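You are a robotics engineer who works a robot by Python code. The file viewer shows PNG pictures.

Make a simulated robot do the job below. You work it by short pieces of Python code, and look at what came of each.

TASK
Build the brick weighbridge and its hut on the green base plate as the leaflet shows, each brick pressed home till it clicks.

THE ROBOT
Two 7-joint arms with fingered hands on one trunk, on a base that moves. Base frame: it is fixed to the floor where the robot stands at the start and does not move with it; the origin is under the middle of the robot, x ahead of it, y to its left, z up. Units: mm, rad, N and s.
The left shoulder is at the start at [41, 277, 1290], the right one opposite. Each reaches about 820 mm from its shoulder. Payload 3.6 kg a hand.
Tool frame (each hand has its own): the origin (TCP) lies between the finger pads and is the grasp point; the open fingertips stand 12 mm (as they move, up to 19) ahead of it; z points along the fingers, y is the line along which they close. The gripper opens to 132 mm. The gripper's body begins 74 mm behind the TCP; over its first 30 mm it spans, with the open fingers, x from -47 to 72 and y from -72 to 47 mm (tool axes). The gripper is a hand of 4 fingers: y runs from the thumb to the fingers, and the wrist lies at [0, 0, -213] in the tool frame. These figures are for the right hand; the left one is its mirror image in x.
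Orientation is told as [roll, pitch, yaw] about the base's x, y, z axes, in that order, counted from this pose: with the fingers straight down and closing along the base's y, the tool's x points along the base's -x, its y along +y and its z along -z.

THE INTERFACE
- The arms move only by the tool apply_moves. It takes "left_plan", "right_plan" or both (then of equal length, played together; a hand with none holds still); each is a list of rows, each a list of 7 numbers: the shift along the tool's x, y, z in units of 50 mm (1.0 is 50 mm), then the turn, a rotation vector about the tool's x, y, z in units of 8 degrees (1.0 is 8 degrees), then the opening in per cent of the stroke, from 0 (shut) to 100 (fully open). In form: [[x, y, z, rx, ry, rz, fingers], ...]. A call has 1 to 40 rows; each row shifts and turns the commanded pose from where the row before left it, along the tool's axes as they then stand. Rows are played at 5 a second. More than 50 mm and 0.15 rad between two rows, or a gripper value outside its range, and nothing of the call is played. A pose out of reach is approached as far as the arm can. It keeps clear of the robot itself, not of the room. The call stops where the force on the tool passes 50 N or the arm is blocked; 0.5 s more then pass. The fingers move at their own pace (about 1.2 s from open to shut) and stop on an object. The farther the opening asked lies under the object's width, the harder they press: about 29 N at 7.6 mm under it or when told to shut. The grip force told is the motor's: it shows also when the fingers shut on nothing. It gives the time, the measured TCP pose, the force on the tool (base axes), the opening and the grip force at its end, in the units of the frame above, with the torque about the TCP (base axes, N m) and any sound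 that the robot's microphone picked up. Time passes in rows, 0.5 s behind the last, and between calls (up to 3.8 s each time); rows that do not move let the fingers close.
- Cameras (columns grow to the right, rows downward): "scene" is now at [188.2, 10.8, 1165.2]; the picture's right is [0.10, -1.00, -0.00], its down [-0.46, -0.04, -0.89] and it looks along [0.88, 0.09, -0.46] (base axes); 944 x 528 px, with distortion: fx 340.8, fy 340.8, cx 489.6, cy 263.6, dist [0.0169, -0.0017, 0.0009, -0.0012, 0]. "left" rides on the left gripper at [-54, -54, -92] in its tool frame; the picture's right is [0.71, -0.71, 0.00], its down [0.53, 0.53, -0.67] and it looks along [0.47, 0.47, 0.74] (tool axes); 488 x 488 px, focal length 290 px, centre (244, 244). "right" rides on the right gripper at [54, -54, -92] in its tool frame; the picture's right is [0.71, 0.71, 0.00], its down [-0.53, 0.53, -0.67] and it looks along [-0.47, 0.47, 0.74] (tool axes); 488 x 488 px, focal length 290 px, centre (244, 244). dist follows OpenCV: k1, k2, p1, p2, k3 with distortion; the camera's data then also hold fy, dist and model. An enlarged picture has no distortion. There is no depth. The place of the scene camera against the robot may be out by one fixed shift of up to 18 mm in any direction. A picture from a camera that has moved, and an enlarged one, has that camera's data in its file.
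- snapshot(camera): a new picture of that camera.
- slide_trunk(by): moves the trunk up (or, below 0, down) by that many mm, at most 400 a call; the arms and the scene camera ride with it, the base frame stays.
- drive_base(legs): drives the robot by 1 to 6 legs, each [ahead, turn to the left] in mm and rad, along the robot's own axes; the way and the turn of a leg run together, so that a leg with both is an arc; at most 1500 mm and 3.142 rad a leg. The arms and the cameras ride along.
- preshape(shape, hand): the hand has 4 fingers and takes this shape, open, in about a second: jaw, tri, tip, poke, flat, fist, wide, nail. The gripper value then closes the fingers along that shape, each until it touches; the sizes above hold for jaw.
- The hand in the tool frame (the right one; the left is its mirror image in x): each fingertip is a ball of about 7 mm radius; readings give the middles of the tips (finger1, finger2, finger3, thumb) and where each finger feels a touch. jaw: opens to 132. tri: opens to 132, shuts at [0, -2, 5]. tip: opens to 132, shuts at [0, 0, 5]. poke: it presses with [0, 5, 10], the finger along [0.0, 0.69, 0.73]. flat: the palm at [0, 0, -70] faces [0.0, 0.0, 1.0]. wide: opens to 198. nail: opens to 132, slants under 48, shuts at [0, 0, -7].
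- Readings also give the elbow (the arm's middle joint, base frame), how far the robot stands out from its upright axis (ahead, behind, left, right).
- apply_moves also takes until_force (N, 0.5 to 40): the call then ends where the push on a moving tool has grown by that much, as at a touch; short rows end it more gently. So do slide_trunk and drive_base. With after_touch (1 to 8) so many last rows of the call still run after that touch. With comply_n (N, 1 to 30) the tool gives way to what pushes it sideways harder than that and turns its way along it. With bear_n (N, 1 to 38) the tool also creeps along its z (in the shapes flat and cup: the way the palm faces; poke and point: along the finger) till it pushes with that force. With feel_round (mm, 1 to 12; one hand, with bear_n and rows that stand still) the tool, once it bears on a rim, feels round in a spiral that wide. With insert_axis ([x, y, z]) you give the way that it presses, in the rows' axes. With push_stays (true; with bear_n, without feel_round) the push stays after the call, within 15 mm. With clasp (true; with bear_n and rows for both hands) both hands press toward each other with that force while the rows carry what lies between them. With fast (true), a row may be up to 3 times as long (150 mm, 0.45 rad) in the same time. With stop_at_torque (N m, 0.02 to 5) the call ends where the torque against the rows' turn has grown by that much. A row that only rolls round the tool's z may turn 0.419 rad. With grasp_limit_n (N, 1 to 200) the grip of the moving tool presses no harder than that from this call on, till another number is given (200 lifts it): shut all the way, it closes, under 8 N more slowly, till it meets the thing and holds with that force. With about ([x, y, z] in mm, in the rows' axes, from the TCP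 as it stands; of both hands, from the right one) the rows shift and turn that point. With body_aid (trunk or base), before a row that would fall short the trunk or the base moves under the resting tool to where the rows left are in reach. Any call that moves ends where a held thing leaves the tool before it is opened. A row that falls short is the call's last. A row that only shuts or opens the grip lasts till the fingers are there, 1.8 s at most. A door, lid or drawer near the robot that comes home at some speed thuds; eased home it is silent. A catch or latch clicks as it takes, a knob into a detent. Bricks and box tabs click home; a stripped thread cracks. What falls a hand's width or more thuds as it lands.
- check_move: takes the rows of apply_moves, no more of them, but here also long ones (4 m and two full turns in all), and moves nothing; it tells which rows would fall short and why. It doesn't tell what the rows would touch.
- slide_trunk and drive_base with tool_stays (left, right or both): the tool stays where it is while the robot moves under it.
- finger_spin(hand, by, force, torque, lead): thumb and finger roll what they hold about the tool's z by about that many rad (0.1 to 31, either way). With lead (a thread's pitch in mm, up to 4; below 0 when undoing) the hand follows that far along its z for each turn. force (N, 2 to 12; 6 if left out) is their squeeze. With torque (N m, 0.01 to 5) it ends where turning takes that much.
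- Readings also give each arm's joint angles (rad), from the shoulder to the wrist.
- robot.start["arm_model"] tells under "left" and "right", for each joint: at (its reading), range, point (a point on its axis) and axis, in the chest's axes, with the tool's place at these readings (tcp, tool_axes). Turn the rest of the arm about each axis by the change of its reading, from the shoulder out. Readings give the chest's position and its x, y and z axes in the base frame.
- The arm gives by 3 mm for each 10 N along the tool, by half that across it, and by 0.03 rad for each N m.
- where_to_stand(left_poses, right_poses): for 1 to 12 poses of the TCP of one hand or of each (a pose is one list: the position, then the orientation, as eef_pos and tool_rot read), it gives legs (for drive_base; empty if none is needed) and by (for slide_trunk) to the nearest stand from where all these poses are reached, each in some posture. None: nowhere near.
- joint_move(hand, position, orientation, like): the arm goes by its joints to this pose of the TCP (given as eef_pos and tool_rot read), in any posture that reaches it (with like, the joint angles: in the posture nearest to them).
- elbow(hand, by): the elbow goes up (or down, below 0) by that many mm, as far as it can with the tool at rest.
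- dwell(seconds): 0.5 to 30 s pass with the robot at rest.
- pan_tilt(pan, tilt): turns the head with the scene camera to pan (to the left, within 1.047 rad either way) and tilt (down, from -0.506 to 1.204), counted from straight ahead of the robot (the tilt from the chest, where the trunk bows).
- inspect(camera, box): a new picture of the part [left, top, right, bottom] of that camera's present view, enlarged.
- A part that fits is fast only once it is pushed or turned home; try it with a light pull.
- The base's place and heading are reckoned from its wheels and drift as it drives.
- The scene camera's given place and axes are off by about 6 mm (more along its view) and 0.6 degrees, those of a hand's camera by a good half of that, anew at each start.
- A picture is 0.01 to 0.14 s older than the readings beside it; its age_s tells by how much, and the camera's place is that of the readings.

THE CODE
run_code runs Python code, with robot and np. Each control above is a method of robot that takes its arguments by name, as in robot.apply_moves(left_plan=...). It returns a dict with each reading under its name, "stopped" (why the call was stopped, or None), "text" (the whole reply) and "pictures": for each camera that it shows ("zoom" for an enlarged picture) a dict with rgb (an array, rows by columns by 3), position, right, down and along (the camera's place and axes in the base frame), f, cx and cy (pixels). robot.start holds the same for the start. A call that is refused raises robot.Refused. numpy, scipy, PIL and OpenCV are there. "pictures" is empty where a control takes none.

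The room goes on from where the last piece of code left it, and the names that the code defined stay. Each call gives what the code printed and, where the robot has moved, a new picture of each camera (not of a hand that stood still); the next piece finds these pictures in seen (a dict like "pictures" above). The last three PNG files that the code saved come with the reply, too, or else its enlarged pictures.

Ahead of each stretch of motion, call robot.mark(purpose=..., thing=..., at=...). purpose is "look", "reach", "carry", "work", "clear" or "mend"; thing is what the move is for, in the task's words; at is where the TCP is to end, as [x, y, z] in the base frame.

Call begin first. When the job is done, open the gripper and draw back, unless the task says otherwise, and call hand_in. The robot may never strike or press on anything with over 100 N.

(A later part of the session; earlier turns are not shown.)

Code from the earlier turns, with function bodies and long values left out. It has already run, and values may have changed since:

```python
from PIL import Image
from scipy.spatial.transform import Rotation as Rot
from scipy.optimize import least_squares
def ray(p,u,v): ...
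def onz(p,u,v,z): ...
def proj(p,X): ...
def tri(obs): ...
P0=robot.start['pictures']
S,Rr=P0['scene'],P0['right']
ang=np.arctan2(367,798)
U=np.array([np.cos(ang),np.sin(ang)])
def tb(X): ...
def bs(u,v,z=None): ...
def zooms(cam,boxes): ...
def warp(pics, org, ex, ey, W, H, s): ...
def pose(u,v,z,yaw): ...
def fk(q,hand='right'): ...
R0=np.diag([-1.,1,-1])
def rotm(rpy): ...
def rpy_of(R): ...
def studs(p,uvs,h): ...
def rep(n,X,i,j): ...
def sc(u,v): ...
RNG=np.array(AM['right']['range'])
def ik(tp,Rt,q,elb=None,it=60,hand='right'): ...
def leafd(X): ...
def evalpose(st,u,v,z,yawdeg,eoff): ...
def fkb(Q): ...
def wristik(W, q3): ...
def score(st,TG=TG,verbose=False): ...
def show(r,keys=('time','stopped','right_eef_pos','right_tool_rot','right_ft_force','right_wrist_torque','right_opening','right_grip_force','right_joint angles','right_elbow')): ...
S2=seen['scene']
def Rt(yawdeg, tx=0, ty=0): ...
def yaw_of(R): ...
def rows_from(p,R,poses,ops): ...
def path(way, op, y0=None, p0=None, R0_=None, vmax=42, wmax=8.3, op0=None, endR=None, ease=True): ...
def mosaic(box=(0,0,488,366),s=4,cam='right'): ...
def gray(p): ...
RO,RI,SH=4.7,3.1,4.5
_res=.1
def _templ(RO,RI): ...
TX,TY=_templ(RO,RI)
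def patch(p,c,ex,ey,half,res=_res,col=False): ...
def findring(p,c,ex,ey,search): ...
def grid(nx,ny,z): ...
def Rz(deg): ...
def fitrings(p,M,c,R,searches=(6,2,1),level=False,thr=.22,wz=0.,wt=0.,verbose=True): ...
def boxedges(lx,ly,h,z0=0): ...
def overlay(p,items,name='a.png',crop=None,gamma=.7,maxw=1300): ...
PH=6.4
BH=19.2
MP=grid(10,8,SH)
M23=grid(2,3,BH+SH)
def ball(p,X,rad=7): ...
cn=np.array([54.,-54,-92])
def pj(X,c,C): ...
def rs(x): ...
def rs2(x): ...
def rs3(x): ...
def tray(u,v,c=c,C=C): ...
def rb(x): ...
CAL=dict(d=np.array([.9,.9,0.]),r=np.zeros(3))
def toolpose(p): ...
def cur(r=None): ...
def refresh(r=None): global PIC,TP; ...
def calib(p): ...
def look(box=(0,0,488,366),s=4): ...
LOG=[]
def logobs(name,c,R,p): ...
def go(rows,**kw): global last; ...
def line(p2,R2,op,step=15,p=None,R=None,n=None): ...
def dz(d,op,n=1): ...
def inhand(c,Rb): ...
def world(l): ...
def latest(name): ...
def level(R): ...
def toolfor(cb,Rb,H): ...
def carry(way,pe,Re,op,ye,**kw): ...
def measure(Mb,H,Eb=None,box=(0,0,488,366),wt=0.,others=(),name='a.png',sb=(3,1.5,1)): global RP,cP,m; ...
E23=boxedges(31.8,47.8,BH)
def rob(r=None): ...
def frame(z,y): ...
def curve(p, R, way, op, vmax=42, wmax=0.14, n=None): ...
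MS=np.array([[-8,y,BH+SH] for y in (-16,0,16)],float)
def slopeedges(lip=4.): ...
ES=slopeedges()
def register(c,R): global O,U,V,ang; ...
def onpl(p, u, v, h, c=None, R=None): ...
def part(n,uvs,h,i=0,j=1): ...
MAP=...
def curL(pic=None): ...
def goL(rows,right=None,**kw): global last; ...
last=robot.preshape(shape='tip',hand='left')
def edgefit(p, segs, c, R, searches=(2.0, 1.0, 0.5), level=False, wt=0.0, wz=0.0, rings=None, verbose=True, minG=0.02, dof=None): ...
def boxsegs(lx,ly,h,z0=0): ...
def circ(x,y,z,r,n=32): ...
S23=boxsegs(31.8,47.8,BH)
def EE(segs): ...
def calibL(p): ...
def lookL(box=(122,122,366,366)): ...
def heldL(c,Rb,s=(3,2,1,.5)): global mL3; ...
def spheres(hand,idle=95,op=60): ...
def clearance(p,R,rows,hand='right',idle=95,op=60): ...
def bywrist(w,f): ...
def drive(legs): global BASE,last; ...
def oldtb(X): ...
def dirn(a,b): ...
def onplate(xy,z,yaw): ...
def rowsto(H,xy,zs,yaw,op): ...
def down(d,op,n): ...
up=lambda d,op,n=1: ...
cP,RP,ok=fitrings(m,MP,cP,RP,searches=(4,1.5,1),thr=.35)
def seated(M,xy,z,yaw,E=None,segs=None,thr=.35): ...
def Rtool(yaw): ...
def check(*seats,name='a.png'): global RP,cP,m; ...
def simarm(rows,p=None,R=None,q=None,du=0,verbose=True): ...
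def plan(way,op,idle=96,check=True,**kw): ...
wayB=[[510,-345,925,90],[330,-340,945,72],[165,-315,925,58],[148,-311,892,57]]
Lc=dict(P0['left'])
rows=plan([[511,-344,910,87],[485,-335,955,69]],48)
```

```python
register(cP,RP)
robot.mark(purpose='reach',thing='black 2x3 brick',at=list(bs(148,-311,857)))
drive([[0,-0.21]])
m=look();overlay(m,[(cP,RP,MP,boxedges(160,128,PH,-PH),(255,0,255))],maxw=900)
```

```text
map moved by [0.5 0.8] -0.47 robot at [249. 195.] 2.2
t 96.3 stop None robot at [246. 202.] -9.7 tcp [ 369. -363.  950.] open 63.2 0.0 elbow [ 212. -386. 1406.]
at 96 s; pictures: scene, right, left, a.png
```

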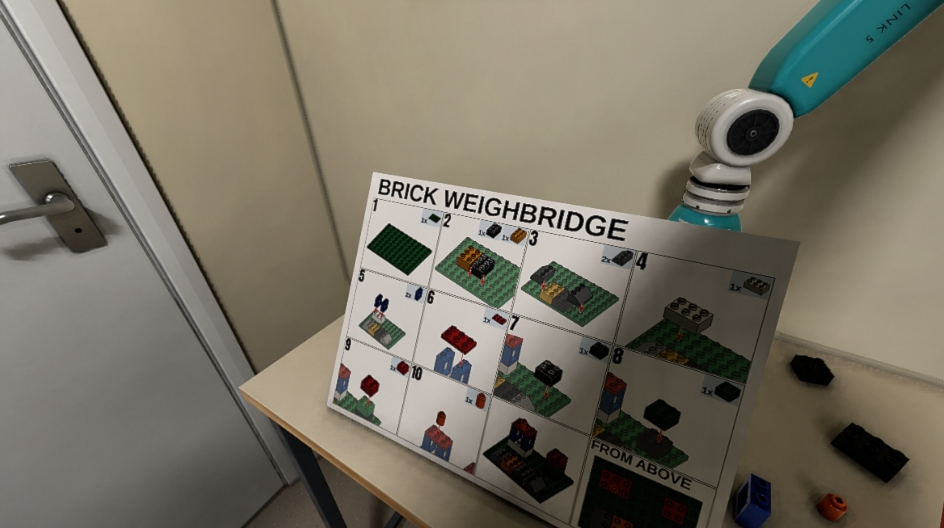

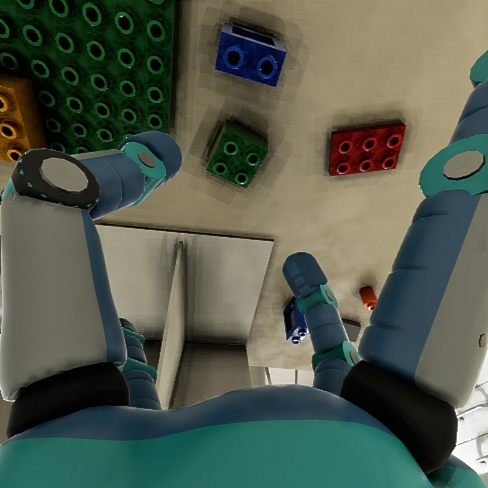

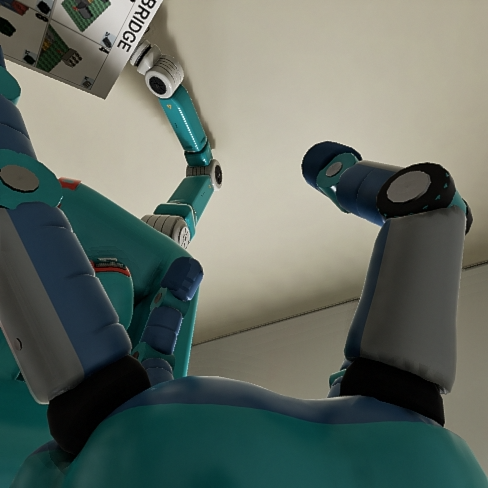

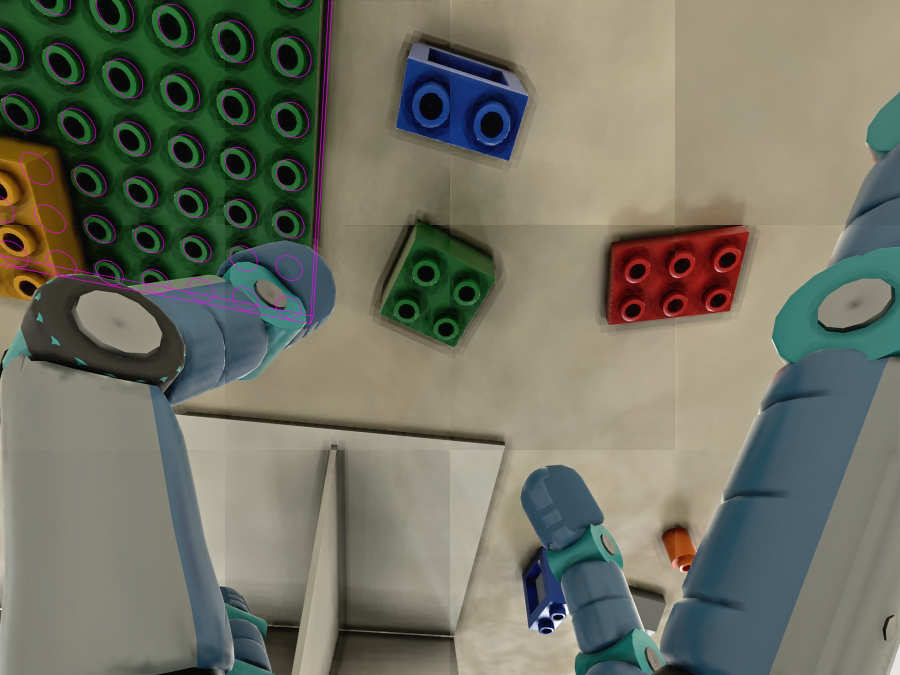

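```python
cP,RP,ok=fitrings(m,MP,cP,RP,searches=(4,1.5,1),thr=.35);register(cP,RP);logobs('plate',cP,RP,m)
ZT=840.8
M22=grid(2,2,BH+SH);S22=boxsegs(31.8,31.8,BH);E22=EE(S22)
WH=38.4;MW=grid(1,2,WH+SH);SW=boxsegs(15.8,31.8,WH);EW=EE(SW)
MRP=grid(3,2,6.4+SH);SRP=boxsegs(47.8,31.8,6.4);ERP=EE(SRP)
its=[]
for n,M_,S_,dy in [('green',M22,S22,0),('win2',MW,SW,90),('redplate',MRP,SRP,0)]:
    u,v,y=MAP[n];c,R,_=fitrings(m,M_,bs(u,v,cP[2]-PH),Rz(y+dy),level=True,wz=.3,verbose=False)
    c,R=edgefit(m,S_,c,R,searches=(1.5,.8,.4),rings=M_,level=True);its.append((c,R,M_,EE(S_),(0,255,255)))
    MAP[n]=tuple(tb(c)[:2])+(np.degrees(np.arctan2(R[1,0],R[0,0])-ang),)
overlay(m,its,crop='auto')
drive([[-215,0]])
```

```text
rings 25 / 80 med err 0.035 max 0.25 score 0.69 | at [ 496.67 -382.12  847.53] tilt,yaw [-0.47 -0.04  0.43]
map moved by [1.7 0.9] 0.43 robot at [249. 203.] -10.2
edges 200 / 225 med 0.047 | at [ 367.3  -346.48  838.08] tilt,yaw [ -0.    -0.03 -15.26]
edges 139 / 185 med 0.066 | at [ 372.86 -408.81  839.18] tilt,yaw [-0.04  0.35 87.63]
edges 120 / 234 med 0.141 | at [ 277.82 -366.57  838.81] tilt,yaw [-0.04  0.01 19.71]
t 98.6 stop None robot at [ 38. 243.] -10.2 tcp [ 157. -328.  949.] open 63.2 0.0 elbow [  -4. -349. 1406.]
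at 99 s; pictures: scene, right, left, a.png
```

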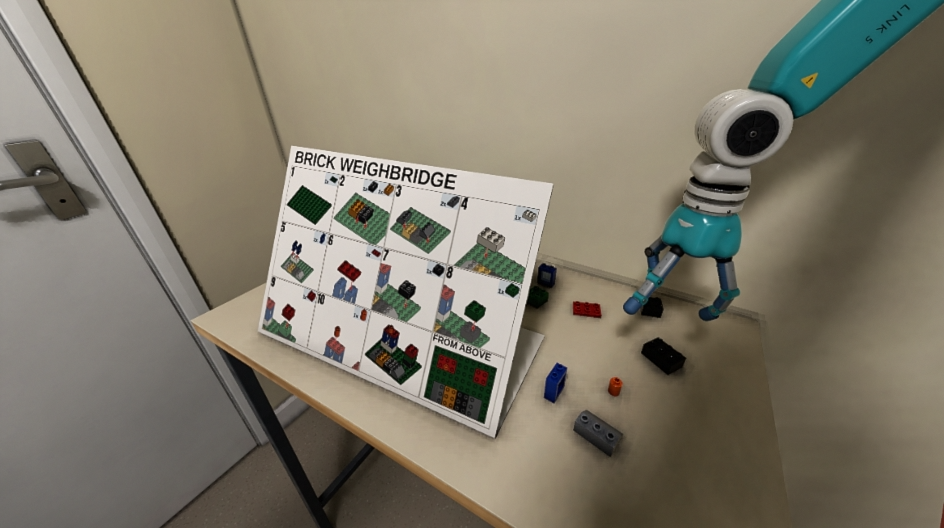

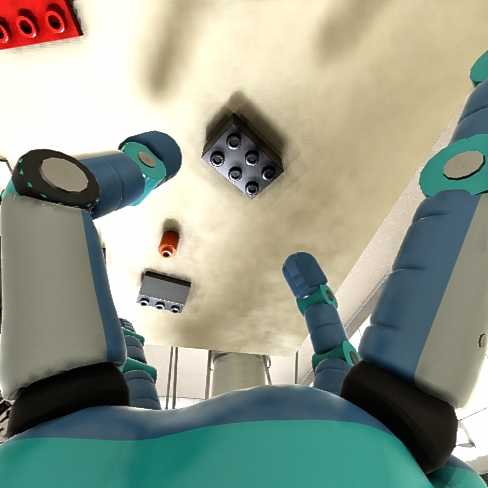

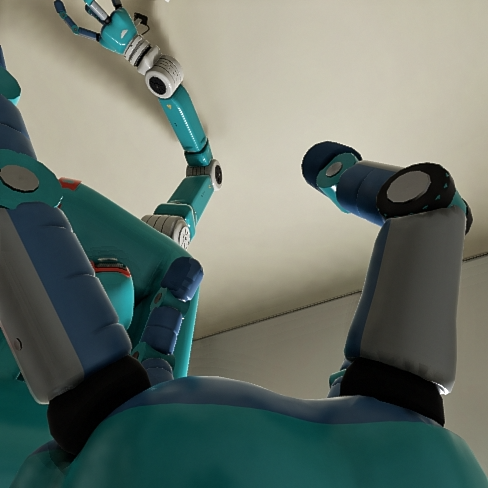

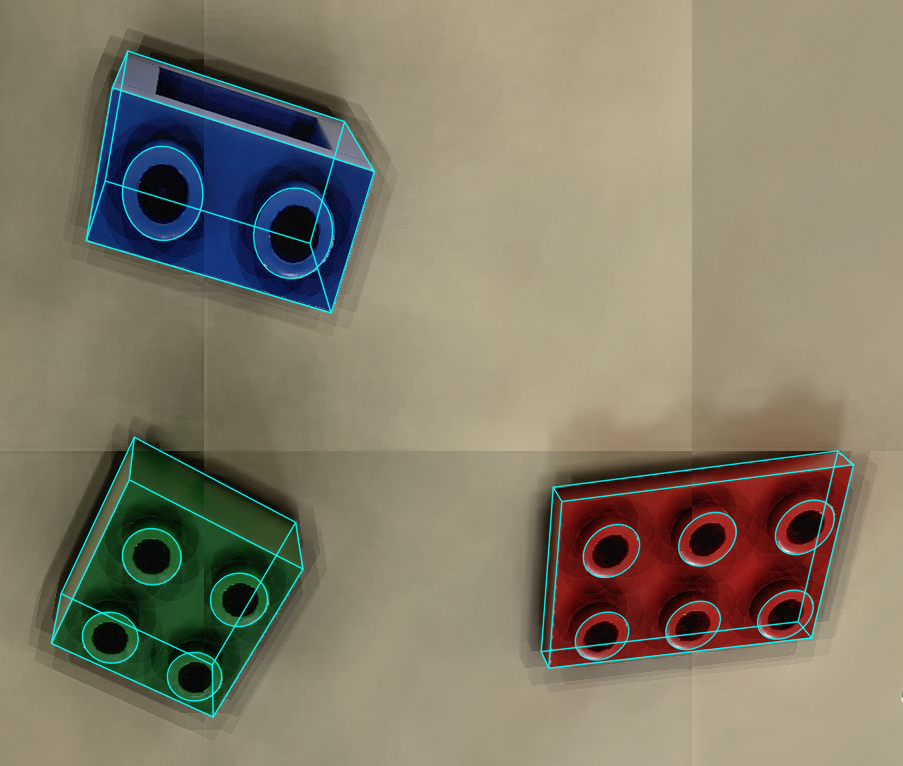

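```python
PL=[l for l in LOG if l['name']=='plate']
def rr(x):
    CAL['r']=np.r_[x,0];return np.concatenate([np.degrees(world(l)[1][:2,2]) for l in PL])
o=least_squares(rr,[0,0],loss='soft_l1',f_scale=.1);CAL['r']=np.r_[o.x,0];print(CAL,np.round(o.fun,2))
for l in PL: c,R=world(l);print(l['base'],round(yaw_of(l['R'])),np.round(tb(l['p'])),np.round(tb(c),1))
# keep the calibration at the TCP unchanged
dr=Rot.from_rotvec(np.radians(CAL['r'])).as_matrix();v=np.array([0,0,12.])-(cn+CAL['d']);print('shift at tcp',dr.T@v-v)
CAL['d']=CAL['d']-(dr.T@v-v);print(CAL)
for l in PL: c,R=world(l);print(np.round(tb(c),1),end=' ')
m=look()
def locate(n,M_,S_,guess=None,dy=0,s0=8,z=None,fix=False):
    u,v,y=guess or MAP[n];c,R=bs(u,v,z or ZT),Rz(y+dy)
    c,R,ok=fitrings(m,M_,c,R,searches=(s0,3,1),level=True,wz=.3,verbose=False)
    c,R=edgefit(m,S_,c,R,searches=(1.5,.8,.4),rings=M_,level=True,wz=.05 if fix else 0);print('   ',n,'rings',ok.sum())
    return c,R
cb,Rb=locate('black23',M23,S23)
overlay(m,[(cb,Rb,M23,E23,(0,255,255))],crop='auto')
```

```text
{'d': array([-1. ,  3.3,  0.5]), 'r': array([0.354, 0.152, 0.   ])} [-0.03 -0.   -0.08  0.11 -0.08 -0.02  0.03 -0.08 -0.05 -0.03 -0.01  0.03  0.09 -0.07  0.01 -0.01  0.02 -0.01 -0.05 -0.04 -0.08 -0.11  0.1   0.21]
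0 -169 [ 639. -351. 1100.] [ 493.5 -383.1  847.8]
0 -157 [ 626. -413.  891.] [ 495.7 -382.4  847.9]
0 -172 [ 555. -367.  899.] [ 493.6 -381.9  847.2]
0 -174 [ 691. -342. 1076.] [ 495.4 -382.5  847.3]
3 90 [ 511. -349.  974.] [ 491.5 -384.   847.8]
3 90 [ 509. -343.  873.] [ 491.2 -384.1  849.2]
3 90 [ 509. -343.  866.] [ 491.8 -383.4  847.5]
3 90 [ 509. -344.  862.] [ 491.6 -384.5  848.3]
3 90 [ 510. -344.  862.] [ 491.7 -384.6  848.1]
3 89 [ 510. -346.  885.] [ 492.5 -384.9  848.4]
3 69 [ 483. -335.  951.] [ 492.4 -383.   847.9]
4 57 [ 368. -363.  950.] [ 494.3 -381.9  847.4]
shift at tcp [-0.275  0.638 -0.456]
{'d': array([-0.725,  2.662,  0.956]), 'r': array([0.354, 0.152, 0.   ])}
[ 493.6 -382.4  847.4] [ 495.7 -381.7  847.4] [ 493.8 -381.2  846.7] [ 495.6 -381.9  846.8] [ 492.1 -384.3  847.4] [ 491.8 -384.4  848.7] [ 492.4 -383.7  847.1] [ 492.2 -384.8  847.8] [ 492.3 -384.9  847.7] [ 493.1 -385.1  847.9] [ 492.9 -383.4  847.4] [ 494.7 -382.5  846.9] no rings [0.22 0.21 0.21 0.22 0.   0.2 ]
edges 102 / 273 med 0.164 | at [ 150.95 -312.6   830.44] tilt,yaw [ 0.01 -0.01 56.18]
    black23 rings 0
at 99 s; pictures: a.png
```

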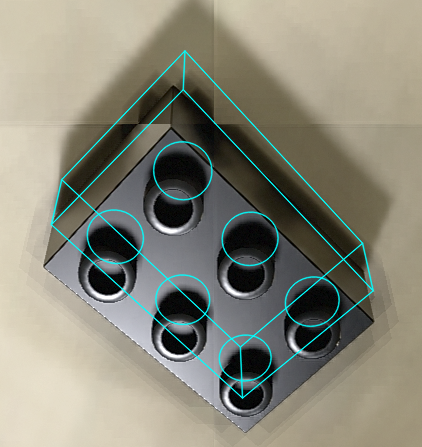

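```python
def px(u,v,h):
    # point under a pixel of the plain hand picture, h above the table
    return tb(onz(calib(dict(PIC)),u,v,ZT+h))[:2]
g=px(243.7,165.5,23.7);print(g)
cb,Rb=locate('black23',M23,S23,guess=(*g,57),s0=3)
overlay(m,[(cb,Rb,M23,E23,(0,255,255))],crop='auto')
print('round',px(167,251,23.7),'slopeN',px(160,306,23.7))
```

```text
[ 151.538 -312.669]
edges 164 / 273 med 0.129 | at [ 150.96 -309.62  838.39] tilt,yaw [ 0.    0.02 58.95]
    black23 rings 4
round [ 198.044 -222.947] slopeN [ 202.189 -142.481]
at 99 s; pictures: a.png
```

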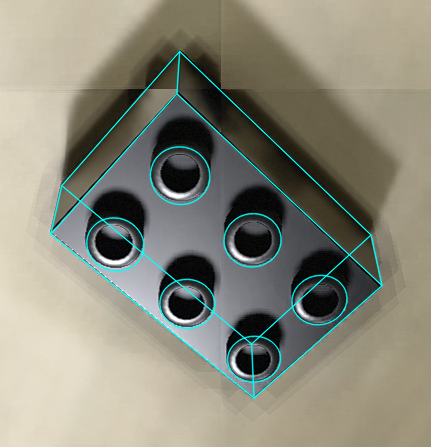

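```python
c1,R1=edgefit(m,S23,bs(*g,ZT),Rz(58.5),searches=(1.5,.8,.4),level=True)
c2,R2=edgefit(m,S23,bs(*g,ZT),Rz(58.5),searches=(1.5,.8,.4),level=True,wz=1)
overlay(m,[(c1,R1,M23,E23,(0,255,255))],crop='auto')
im=Image.open('a.png');im.resize((im.width*2,im.height*2),Image.LANCZOS).save('a.png')
```

```text
edges 167 / 273 med 0.111 | at [ 150.96 -309.66  838.44] tilt,yaw [ 0.01  0.01 58.96]
edges 122 / 273 med 0.185 | at [ 151.11 -310.54  840.79] tilt,yaw [ 0.    0.01 58.94]
at 99 s; pictures: a.png
```

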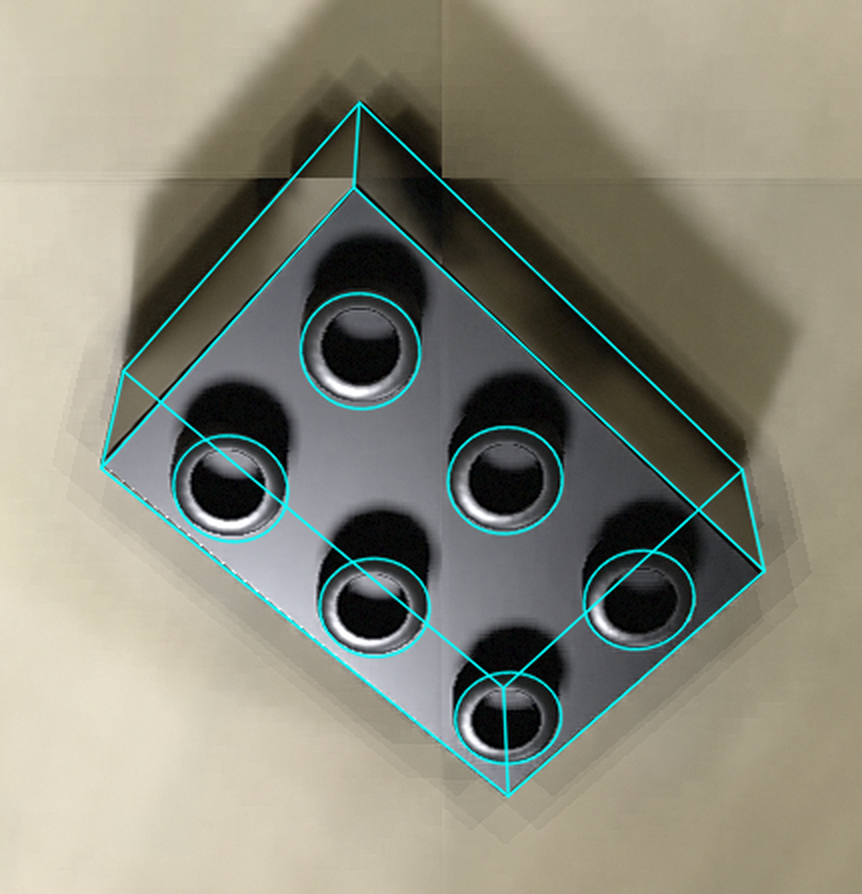

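```python
cb,Rb=c2,R2
MR=np.array([[0,0,BH+SH]]);SR=[(circ(0,0,BH,7.8),None)]
cr,Rr_,_=fitrings(m,MR,bs(198,-222.9,ZT),Rz(0),searches=(4,2,1),level=True,wz=3)
Rs0=Rz(-102.2);cs,Rs,_=fitrings(m,MS,bs(202.2,-142.5,ZT)-Rs0@[-8,0,0],Rs0,searches=(4,2,1),level=True,wz=3)
overlay(m,[(cr,Rr_,MR,[circ(0,0,0,7.9),circ(0,0,BH,7.9)],(0,255,255)),(cs,Rs,MS,ES,(255,0,0))],crop='auto')
print('round in black frame',Rb.T@(cr-cb),' in slope frame',Rs.T@(cr-cs))
```

```text
rings 1 / 1 med err 0.0 max 0.0 score 0.22 | at [ 196.77 -225.69  840.8 ] tilt,yaw [0. 0. 0.]
rings 3 / 3 med err 0.05 max 0.05 score 0.52 | at [ 200.99 -147.47  840.8 ] tilt,yaw [   0.     -0.   -101.47]
round in black frame [96.247  4.667  0.024]  in slope frame [77.498 11.423 -0.001]
at 99 s; pictures: a.png
```

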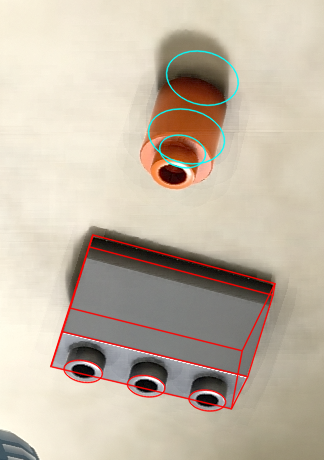

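```python
uv=proj(m,cr+MR[0])[0]+[-10,24];g=onz(m,*uv,ZT+23.7)-[0,0,23.7]
cr,Rr_,_=fitrings(m,MR,g,Rz(0),searches=(3,1.5,1),level=True,wz=3)
print('round in black frame',Rb.T@(cr-cb),' in slope frame',Rs.T@(cr-cs))
overlay(m,[(cr,Rr_,MR,[circ(0,0,0,7.9),circ(0,0,BH,7.9)],(0,255,255))],'b.png',crop='auto')
MAP['round']=tuple(tb(cr)[:2]);MAP['slopeN']=tuple(tb(cs)[:2])+(-101.5,)
off=Rb.T@(cr-cb);ysh=off[1]-np.sqrt(max(0,17.5**2-max(0,off[0]-97)**2));print('shift',ysh)
pg=cb+Rb@[0,ysh,18.3];Rg=Rb@R0
OP=(47.8+2*abs(ysh)+9)/1.32
p,R=cur();rows,_=curve(p,R,[(pg+[0,0,30],Rg)],OP,vmax=25)
r=go(rows)
m=look((0,0,366,366));cb,Rb=edgefit(m,S23,cb,Rb,searches=(2.5,1.5,.8,.4),level=True);inhand(cb,Rb)
overlay(m,[(cb,Rb,M23,E23,(0,255,255)),(cr,Rr_,MR,[circ(0,0,0,7.9),circ(0,0,BH,7.9)],(0,255,255))])
```

```text
rings 1 / 1 med err 0.0 max 0.0 score 0.46 | at [ 198.59 -218.28  840.8 ] tilt,yaw [-0.  0.  0.]
round in black frame [103.526   6.93    0.024]  in slope frame [69.881 11.732 -0.001]
shift -9.30779421453873
t 99.8 stop None | tcp [ 156.5 -314.3  889.6] read [ 155.6 -314.2  888.6] yaw 58.7 tilt [-0.1 -0.1] | F [-0.2, 0.4, -0.4] T [0.0, 0.01, 0.0] | open 75.2 grip 0.0
   q [0.635, 1.625, -1.688, 1.911, -1.974, 0.534, 1.025] elbow [  25. -357. 1355.] chest z 1347.3
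    right_fingertips: [[96.1, -0.5, -9.0], [0.1, 44.0, 4.4], [-91.4, -0.6, -6.3], [0.4, -43.8, 5.0]]
edges 192 / 273 med 0.069 | at [ 148.66 -308.94  839.44] tilt,yaw [ 0.02  0.   58.32]
in hand [-0.47  9.33 50.18] rot [-0.13  0.07 -0.39]
at 100 s; pictures: scene, right, b.png, a.png
```

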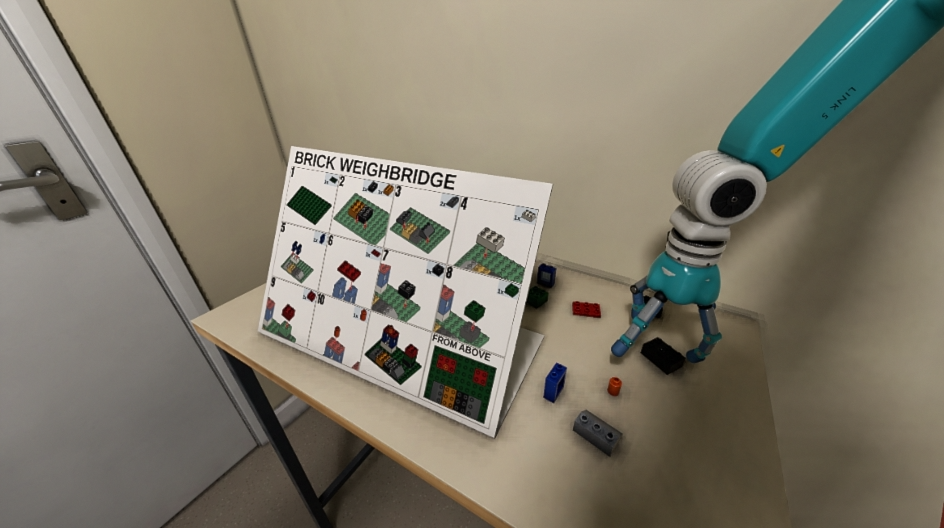

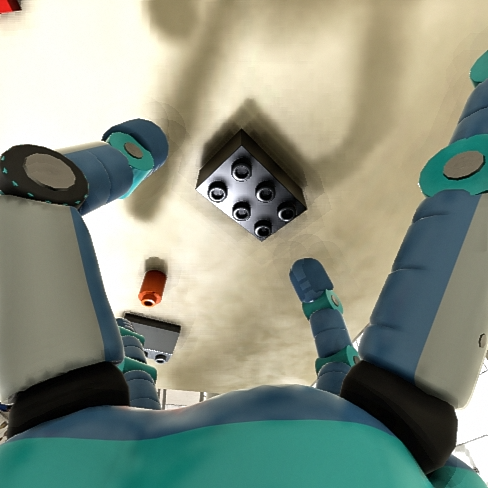

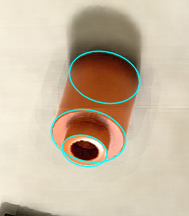

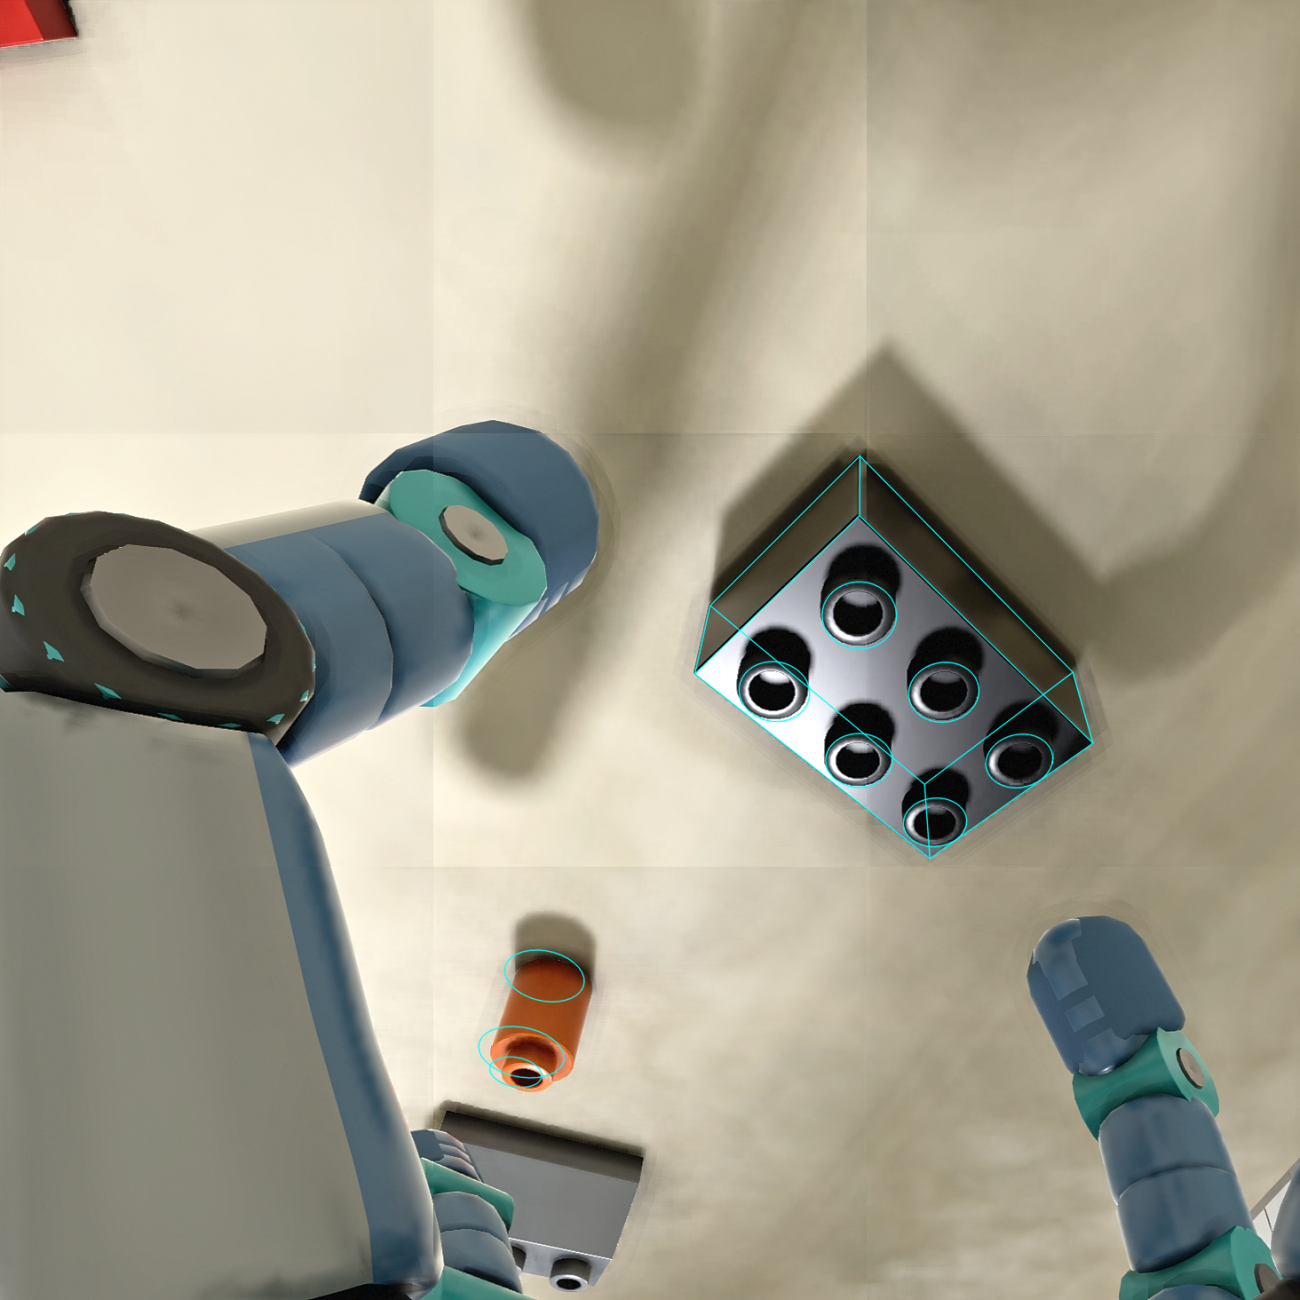

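```python
p,R=cur()
rows=line(cb+[0,0,1.]+Rb@[0,-8.5,18.3],Rb@R0,OP,step=11)+[[0,0,0,0,0,0,31]]*5
r=go(rows,grasp_limit_n=12)
m=look((122,122,366,366));p,R=cur();cb,Rb=edgefit(m,S23,p+R@[0,0,19],R@R0,searches=(6,4,2.5,1.5,.8,.4));Hh=inhand(cb,Rb)
overlay(m,[(cb,Rb,M23,E23,(0,255,255))])
```

```text
t 102.9 stop None | tcp [ 156.4 -314.5  859.6] read [ 155.5 -314.7  858.6] yaw 58.7 tilt [-0.1 -0. ] | F [0.9, -0.7, 0.1] T [0.04, -0.01, 0.0] | open 44.1 grip 12.1
   q [0.59, 1.541, -1.684, 1.826, -2.016, 0.499, 1.056] elbow [  32. -351. 1332.] chest z 1347.3
    right_mean force: [0.2, 0.0, 0.15]
    right_fingertips: [[76.7, 0.3, 3.7], [0.2, 28.3, 4.8], [-76.2, -0.3, 3.7], [-0.3, -27.3, 4.9]]
    right_touch: [-, [0.0, 24.6, 5.4], -, [-0.2, -22.6, 4.6]]
edges 136 / 273 med 0.126 | at [ 156.76 -317.58  844.86] tilt,yaw [-3.57  4.66 56.7 ]
in hand [ 2.44 -1.97 14.77] rot [-3.7   4.66 -2.03]
at 103 s; pictures: scene, right, a.png
```

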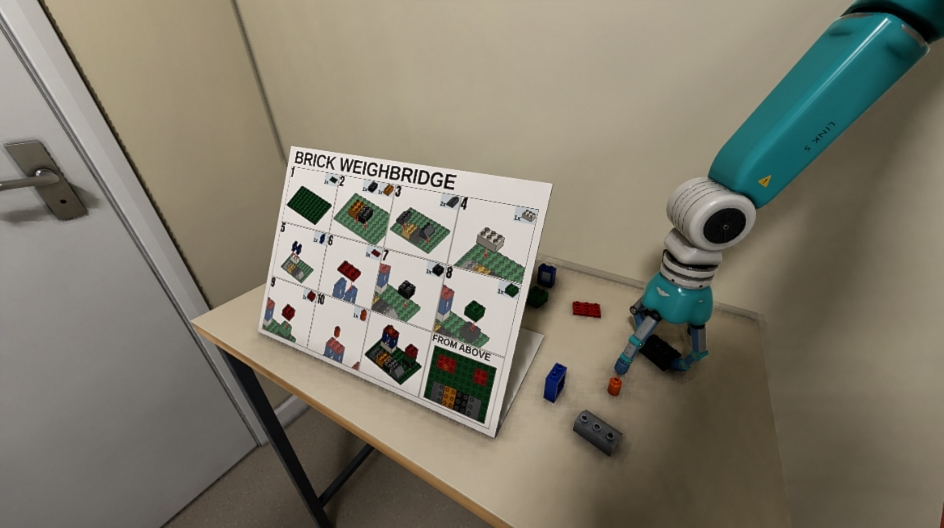

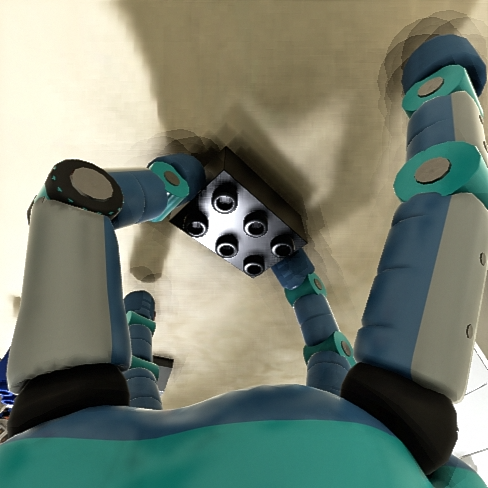

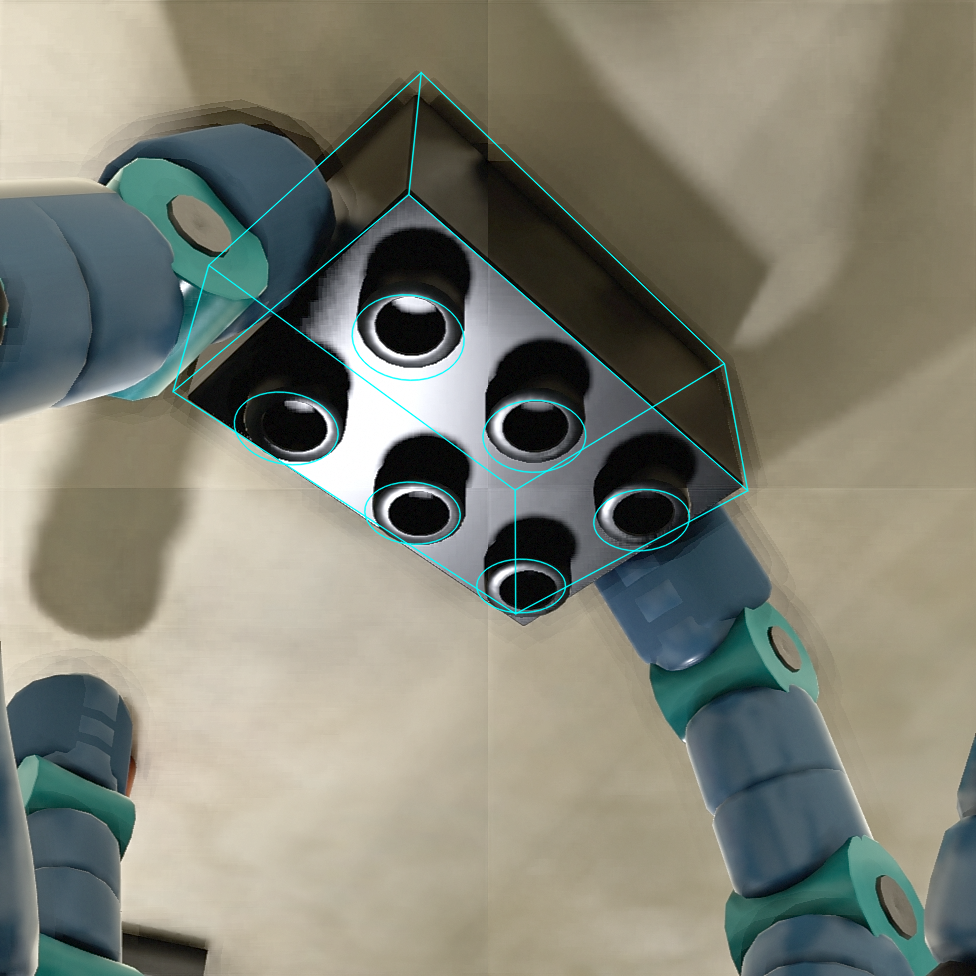

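```python
y_,x_=np.mgrid[-60:61,-60:61]*_res;r_=np.hypot(x_,y_)+1e-6;w_=np.exp(-((r_-RI)/.18)**2/2)
TIN=((w_*x_/r_).astype(np.float32),(w_*y_/r_).astype(np.float32));TBOTH=_templ(RO,RI)
def inner(on):
    global TX,TY
    TX,TY=TIN if on else TBOTH
def holesegs(M): return [(circ(x,y,z,RI,24),None) for x,y,z in M]
inner(True)
cb,Rb,_=fitrings(m,M23,p+R@[0,1,18.8],R@R0,searches=(3,1.5,1));inhand(cb,Rb)
c2,R2=edgefit(m,S23+holesegs(M23),cb,Rb,searches=(.6,.4));inhand(c2,R2)
inner(False)
overlay(m,[(cb,Rb,M23,E23+EE(holesegs(M23)),(0,255,255))],crop='auto')
```

```text
rings 6 / 6 med err 0.026 max 0.04 score 0.6 | at [ 155.92 -313.78  842.27] tilt,yaw [-0.07  0.05 58.26]
in hand [-0.36  0.71 17.36] rot [-0.2   0.06 -0.46]
edges 285 / 417 med 0.062 | at [ 155.78 -313.2   841.78] tilt,yaw [ 0.18 -0.27 58.38]
in hand [-0.79  1.13 17.85] rot [ 0.04 -0.26 -0.33]
Traceback (most recent call last):
  File "code64", line 12, in <module>
    overlay(m,[(cb,Rb,M23,E23+EE(holesegs(M23)),(0,255,255))],crop='auto')
                          ~~~^~~~~~~~~~~~~~~~~~
ValueError: operands could not be broadcast together with shapes (12,2,3) (6,25,3)
at 103 s; pictures: none, as the robot has not moved
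```

```python
Hh=inhand(cb,Rb)
def simway(way,du,start=None,q=None):
    # the arm alone, from a start pose in the table frame, with the base du further ahead
    o_,Rb_=rob();c=np.array(last['chest position'])+Rb_[:,0]*du;Rc=np.array(last['chest axes']).T
    p,R=(bs(*start[:3]),Rt(start[3]));q=np.array(last['right_joint angles'] if q is None else q)
    rows,_=path(way,50,p0=p,R0_=R,y0=start[3]);sv=last['chest position'];last['chest position']=list(c)
    q,e=ik(Rc.T@(p-c),Rc.T@R,q);q,p,R=simarm(rows,p,R,q);last['chest position']=sv;return q
for du in (70,100,130):
    print(du)
    q=simway([[400,-345,915,20],[479,-343,865,0]],du,(156+du,-314-du*.18,915,58))
    q=simway([[470,-343,930,5],[250,-300,940,60],[205,-160,920,78],[202,-143,858,78]],du,(479,-343,865,0),q)
    q=simway([[203,-160,920,80],[250,-310,940,120],[500,-345,930,178],[537,-343,865,180]],du,(202,-143,858,78),q)
```

```text
in hand [-0.36  0.71 17.36] rot [-0.2   0.06 -0.46]
70
sim: err 0.0 arm-leaflet 66 elbow-wall 63 min|q6| 0.61 margin 0.58 end q [ 0.89  0.99 -1.49  0.97 -1.46  0.91  1.52] elbow [ 252. -301. 1253.]
sim: err 0.0 arm-leaflet 74 elbow-wall 63 min|q6| 0.68 margin 0.11 end q [ 0.53  1.29 -1.69  2.23 -2.66  0.95  1.51] elbow [ 130. -350. 1260.]
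sim: err 0.0 arm-leaflet 31 elbow-wall 63 min|q6| 0.63 margin 0.11 end q [ 0.98  0.68 -1.59  0.39 -1.2   1.   -1.94] elbow [ 315. -229. 1224.]
100
sim: err 0.0 arm-leaflet 75 elbow-wall 57 min|q6| 0.59 margin 0.57 end q [ 0.85  1.08 -1.51  1.15 -1.53  0.86  1.62] elbow [ 258. -325. 1264.]
sim: err 0.0 arm-leaflet 77 elbow-wall 57 min|q6| 0.64 margin 0.06 end q [ 0.46  1.3  -1.7   2.28 -2.77  0.97  1.56] elbow [ 143. -356. 1257.]
sim: err 0.0 arm-leaflet 63 elbow-wall 57 min|q6| 0.59 margin 0.06 end q [ 0.98  0.88 -1.66  0.8  -1.28  0.89 -1.72] elbow [ 314. -282. 1252.]
130
sim: err 0.0 arm-leaflet 81 elbow-wall 52 min|q6| 0.59 margin 0.56 end q [ 0.82  1.17 -1.52  1.3  -1.59  0.82  1.71] elbow [ 266. -343. 1274.]
sim: err 3.2 arm-leaflet 75 elbow-wall 52 min|q6| 0.59 margin 0.0 end q [ 0.37  1.31 -1.71  2.31 -2.86  0.98  1.6 ] elbow [ 154. -362. 1254.]
sim: err 0.0 arm-leaflet 76 elbow-wall 52 min|q6| 0.56 margin 0.01 end q [ 0.95  1.   -1.64  1.02 -1.39  0.84 -1.58] elbow [ 318. -312. 1265.]
at 103 s; pictures: none, as the robot has not moved
```

```python
GO=31
robot.mark(purpose='carry',thing='black 2x3 brick',at=list(bs(479,-343,865)))
r=go(dz(-10,GO)+dz(-45,GO,2))
if r['stopped'] is None:
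    drive([[100,0]])
    rows=plan([[400,-342,912,20],[474,-343,900,0]],GO,idle=77,vmax=32)
    r=go(rows)
    m=look();overlay(m,[(cP,RP,MP,boxedges(160,128,PH,-PH),(255,0,255)),(*onplate((16,40),0,0),M23,E23,(255,0,0))],maxw=1100)
```

```text
t 104.0 stop None | tcp [ 157.7 -313.6  915.1] read [ 156.  -314.8  912.9] yaw 58.7 tilt [-0.1  0.1] | F [-0.2, 0.1, 0.8] T [-0.04, 0.01, 0.03] | open 43.6 grip 11.3
   q [0.641, 1.695, -1.651, 1.981, -1.941, 0.572, 0.998] elbow [  13. -356. 1376.] chest z 1347.3
    right_fingertips: [[75.5, 0.1, 3.9], [0.2, 28.3, 4.8], [-76.2, -0.3, 3.7], [-0.3, -27.3, 4.9]]
    right_touch: [-, [-0.2, 24.9, 5.4], -, [0.6, -22.6, 5.3]]
t 105.8 stop None robot at [134. 226.] -10.4 tcp [ 254. -330.  914.] open 43.6 11.7 elbow [ 111. -371. 1374.]
9 rows; clear of leaflet 68 (row 1 ) of wall 47 (row 3 )
sim: err 0.0 arm-leaflet 81 elbow-wall 58 min|q6| 0.6 margin 0.57 end q [ 0.88  1.18 -1.48  1.29 -1.56  0.91  1.68] elbow [ 244. -338. 1289.]
every row is in reach
t 108.1 stop None | tcp [ 473.6 -343.1  899.9] read [ 473.3 -343.2  898.9] yaw 0.1 tilt [0.  0.1] | F [-0.6, -0.1, 0.1] T [-0.01, 0.0, 0.01] | open 43.6 grip 11.2
   q [0.871, 1.19, -1.466, 1.302, -1.569, 0.922, 1.681] elbow [ 241. -341. 1290.] chest z 1347.1
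    right_fingertips: [[75.5, 0.1, 3.9], [0.2, 28.3, 4.8], [-76.2, -0.3, 3.7], [-0.3, -27.3, 4.9]]
    right_touch: [-, [0.2, 23.8, 4.5], -, [-0.4, -23.6, 5.1]]
at 108 s; pictures: scene, right, left, a.png
```

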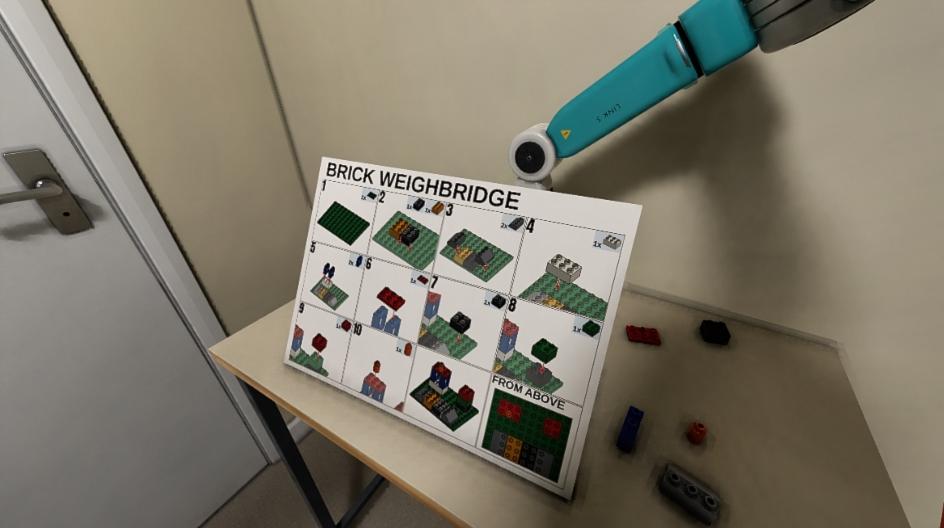

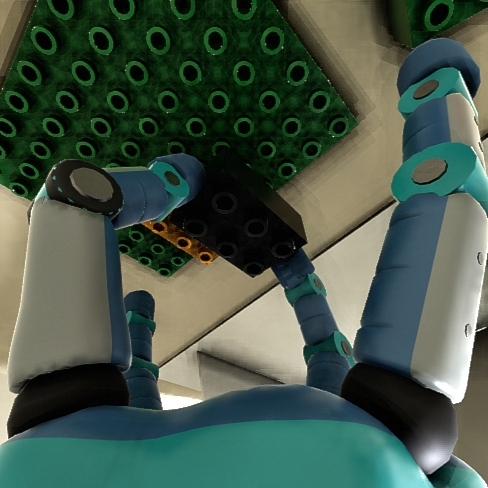

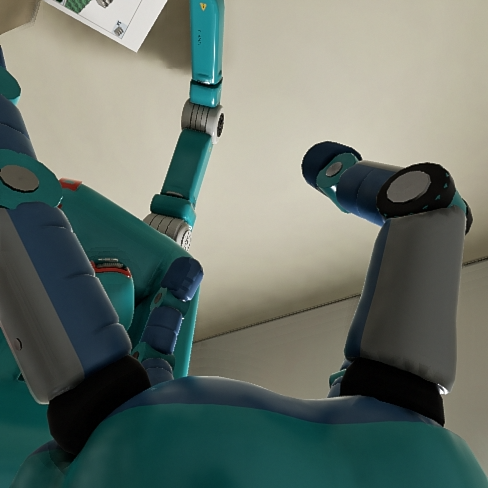

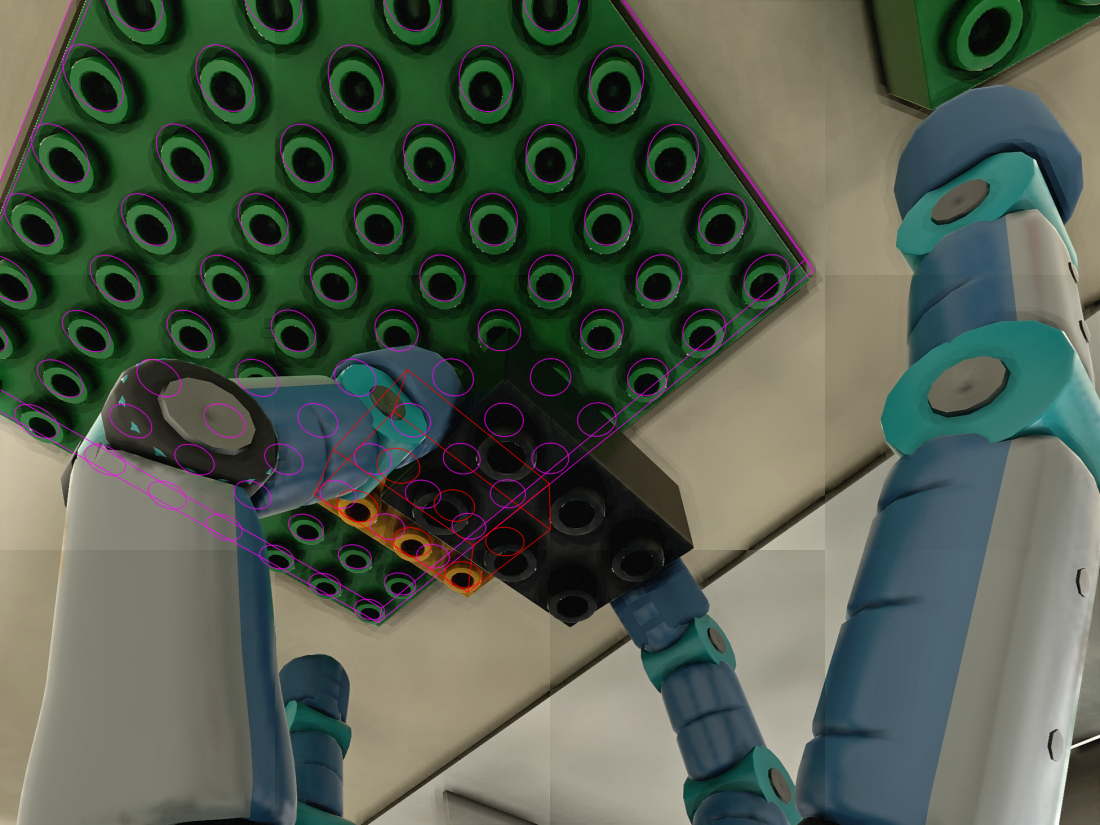

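```python
cP,RP,ok=fitrings(m,MP,cP,RP,searches=(4,1.5,1),thr=.35);register(cP,RP);logobs('plate',cP,RP,m)
p,R=cur();cb,Rb,_=fitrings(m,M23,p+R@Hh[0],R@Hh[1],searches=(2,1.5,1));Hh=inhand(cb,Rb)
c2,R2=edgefit(m,S23+holesegs(M23),cb,Rb,searches=(.6,.4),minG=.01);inhand(c2,R2)
r=go(rowsto(Hh,(-18.2,40),[30,22,14,9,7.5],0,GO))
cb,Rb,Hh=measure(M23,Hh,E23)
```

```text
rings 46 / 80 med err 0.046 max 0.15 score 0.65 | at [ 496.45 -381.74  847.48] tilt,yaw [0.04 0.04 0.12]
map moved by [1.5 1.3] 0.12 robot at [133. 226.] -10.5
rings 6 / 6 med err 0.033 max 0.05 score 0.46 | at [ 472.5  -343.99  882.89] tilt,yaw [-0.41 -0.7  -0.49]
in hand [-0.33  0.32 17.04] rot [-0.36 -0.85 -0.51]
edges 319 / 417 med 0.052 | at [ 473.08 -343.15  881.74] tilt,yaw [ 0.09 -0.26 -0.22]
in hand [-0.92  1.16 18.18] rot [ 0.14 -0.41 -0.24]
t 109.5 stop None | tcp [ 476.4 -344.6  871.5] read [ 476.3 -344.8  871.1] yaw 0.6 tilt [-0.4  0.4] | F [-0.6, 0.1, -0.6] T [-0.03, 0.03, 0.0] | open 43.6 grip 11.7
   q [0.838, 1.108, -1.463, 1.182, -1.548, 0.899, 1.613] elbow [ 251. -330. 1264.] chest z 1347.1
    right_fingertips: [[75.5, 0.1, 3.9], [0.2, 28.3, 4.8], [-76.2, -0.3, 3.7], [-0.3, -27.3, 4.9]]
    right_touch: [-, [0.1, 23.1, 5.4], -, [0.5, -22.5, 5.1]]
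rings 30 / 80 med err 0.066 max 0.32 score 0.65 | at [ 494.95 -383.6   847.47] tilt,yaw [ 0.09 -0.07  0.02]
rings 6 / 6 med err 0.03 max 0.05 score 0.5 | at [ 476.54 -344.06  854.35] tilt,yaw [ 0.11 -0.14  0.18]
in hand [-0.27  0.4  17.11] rot [-0.32 -0.51 -0.42]
on plate [-18.39  39.55   6.84] rot [ 0.02 -0.07  0.15]
at 110 s; pictures: scene, right, a.png
```

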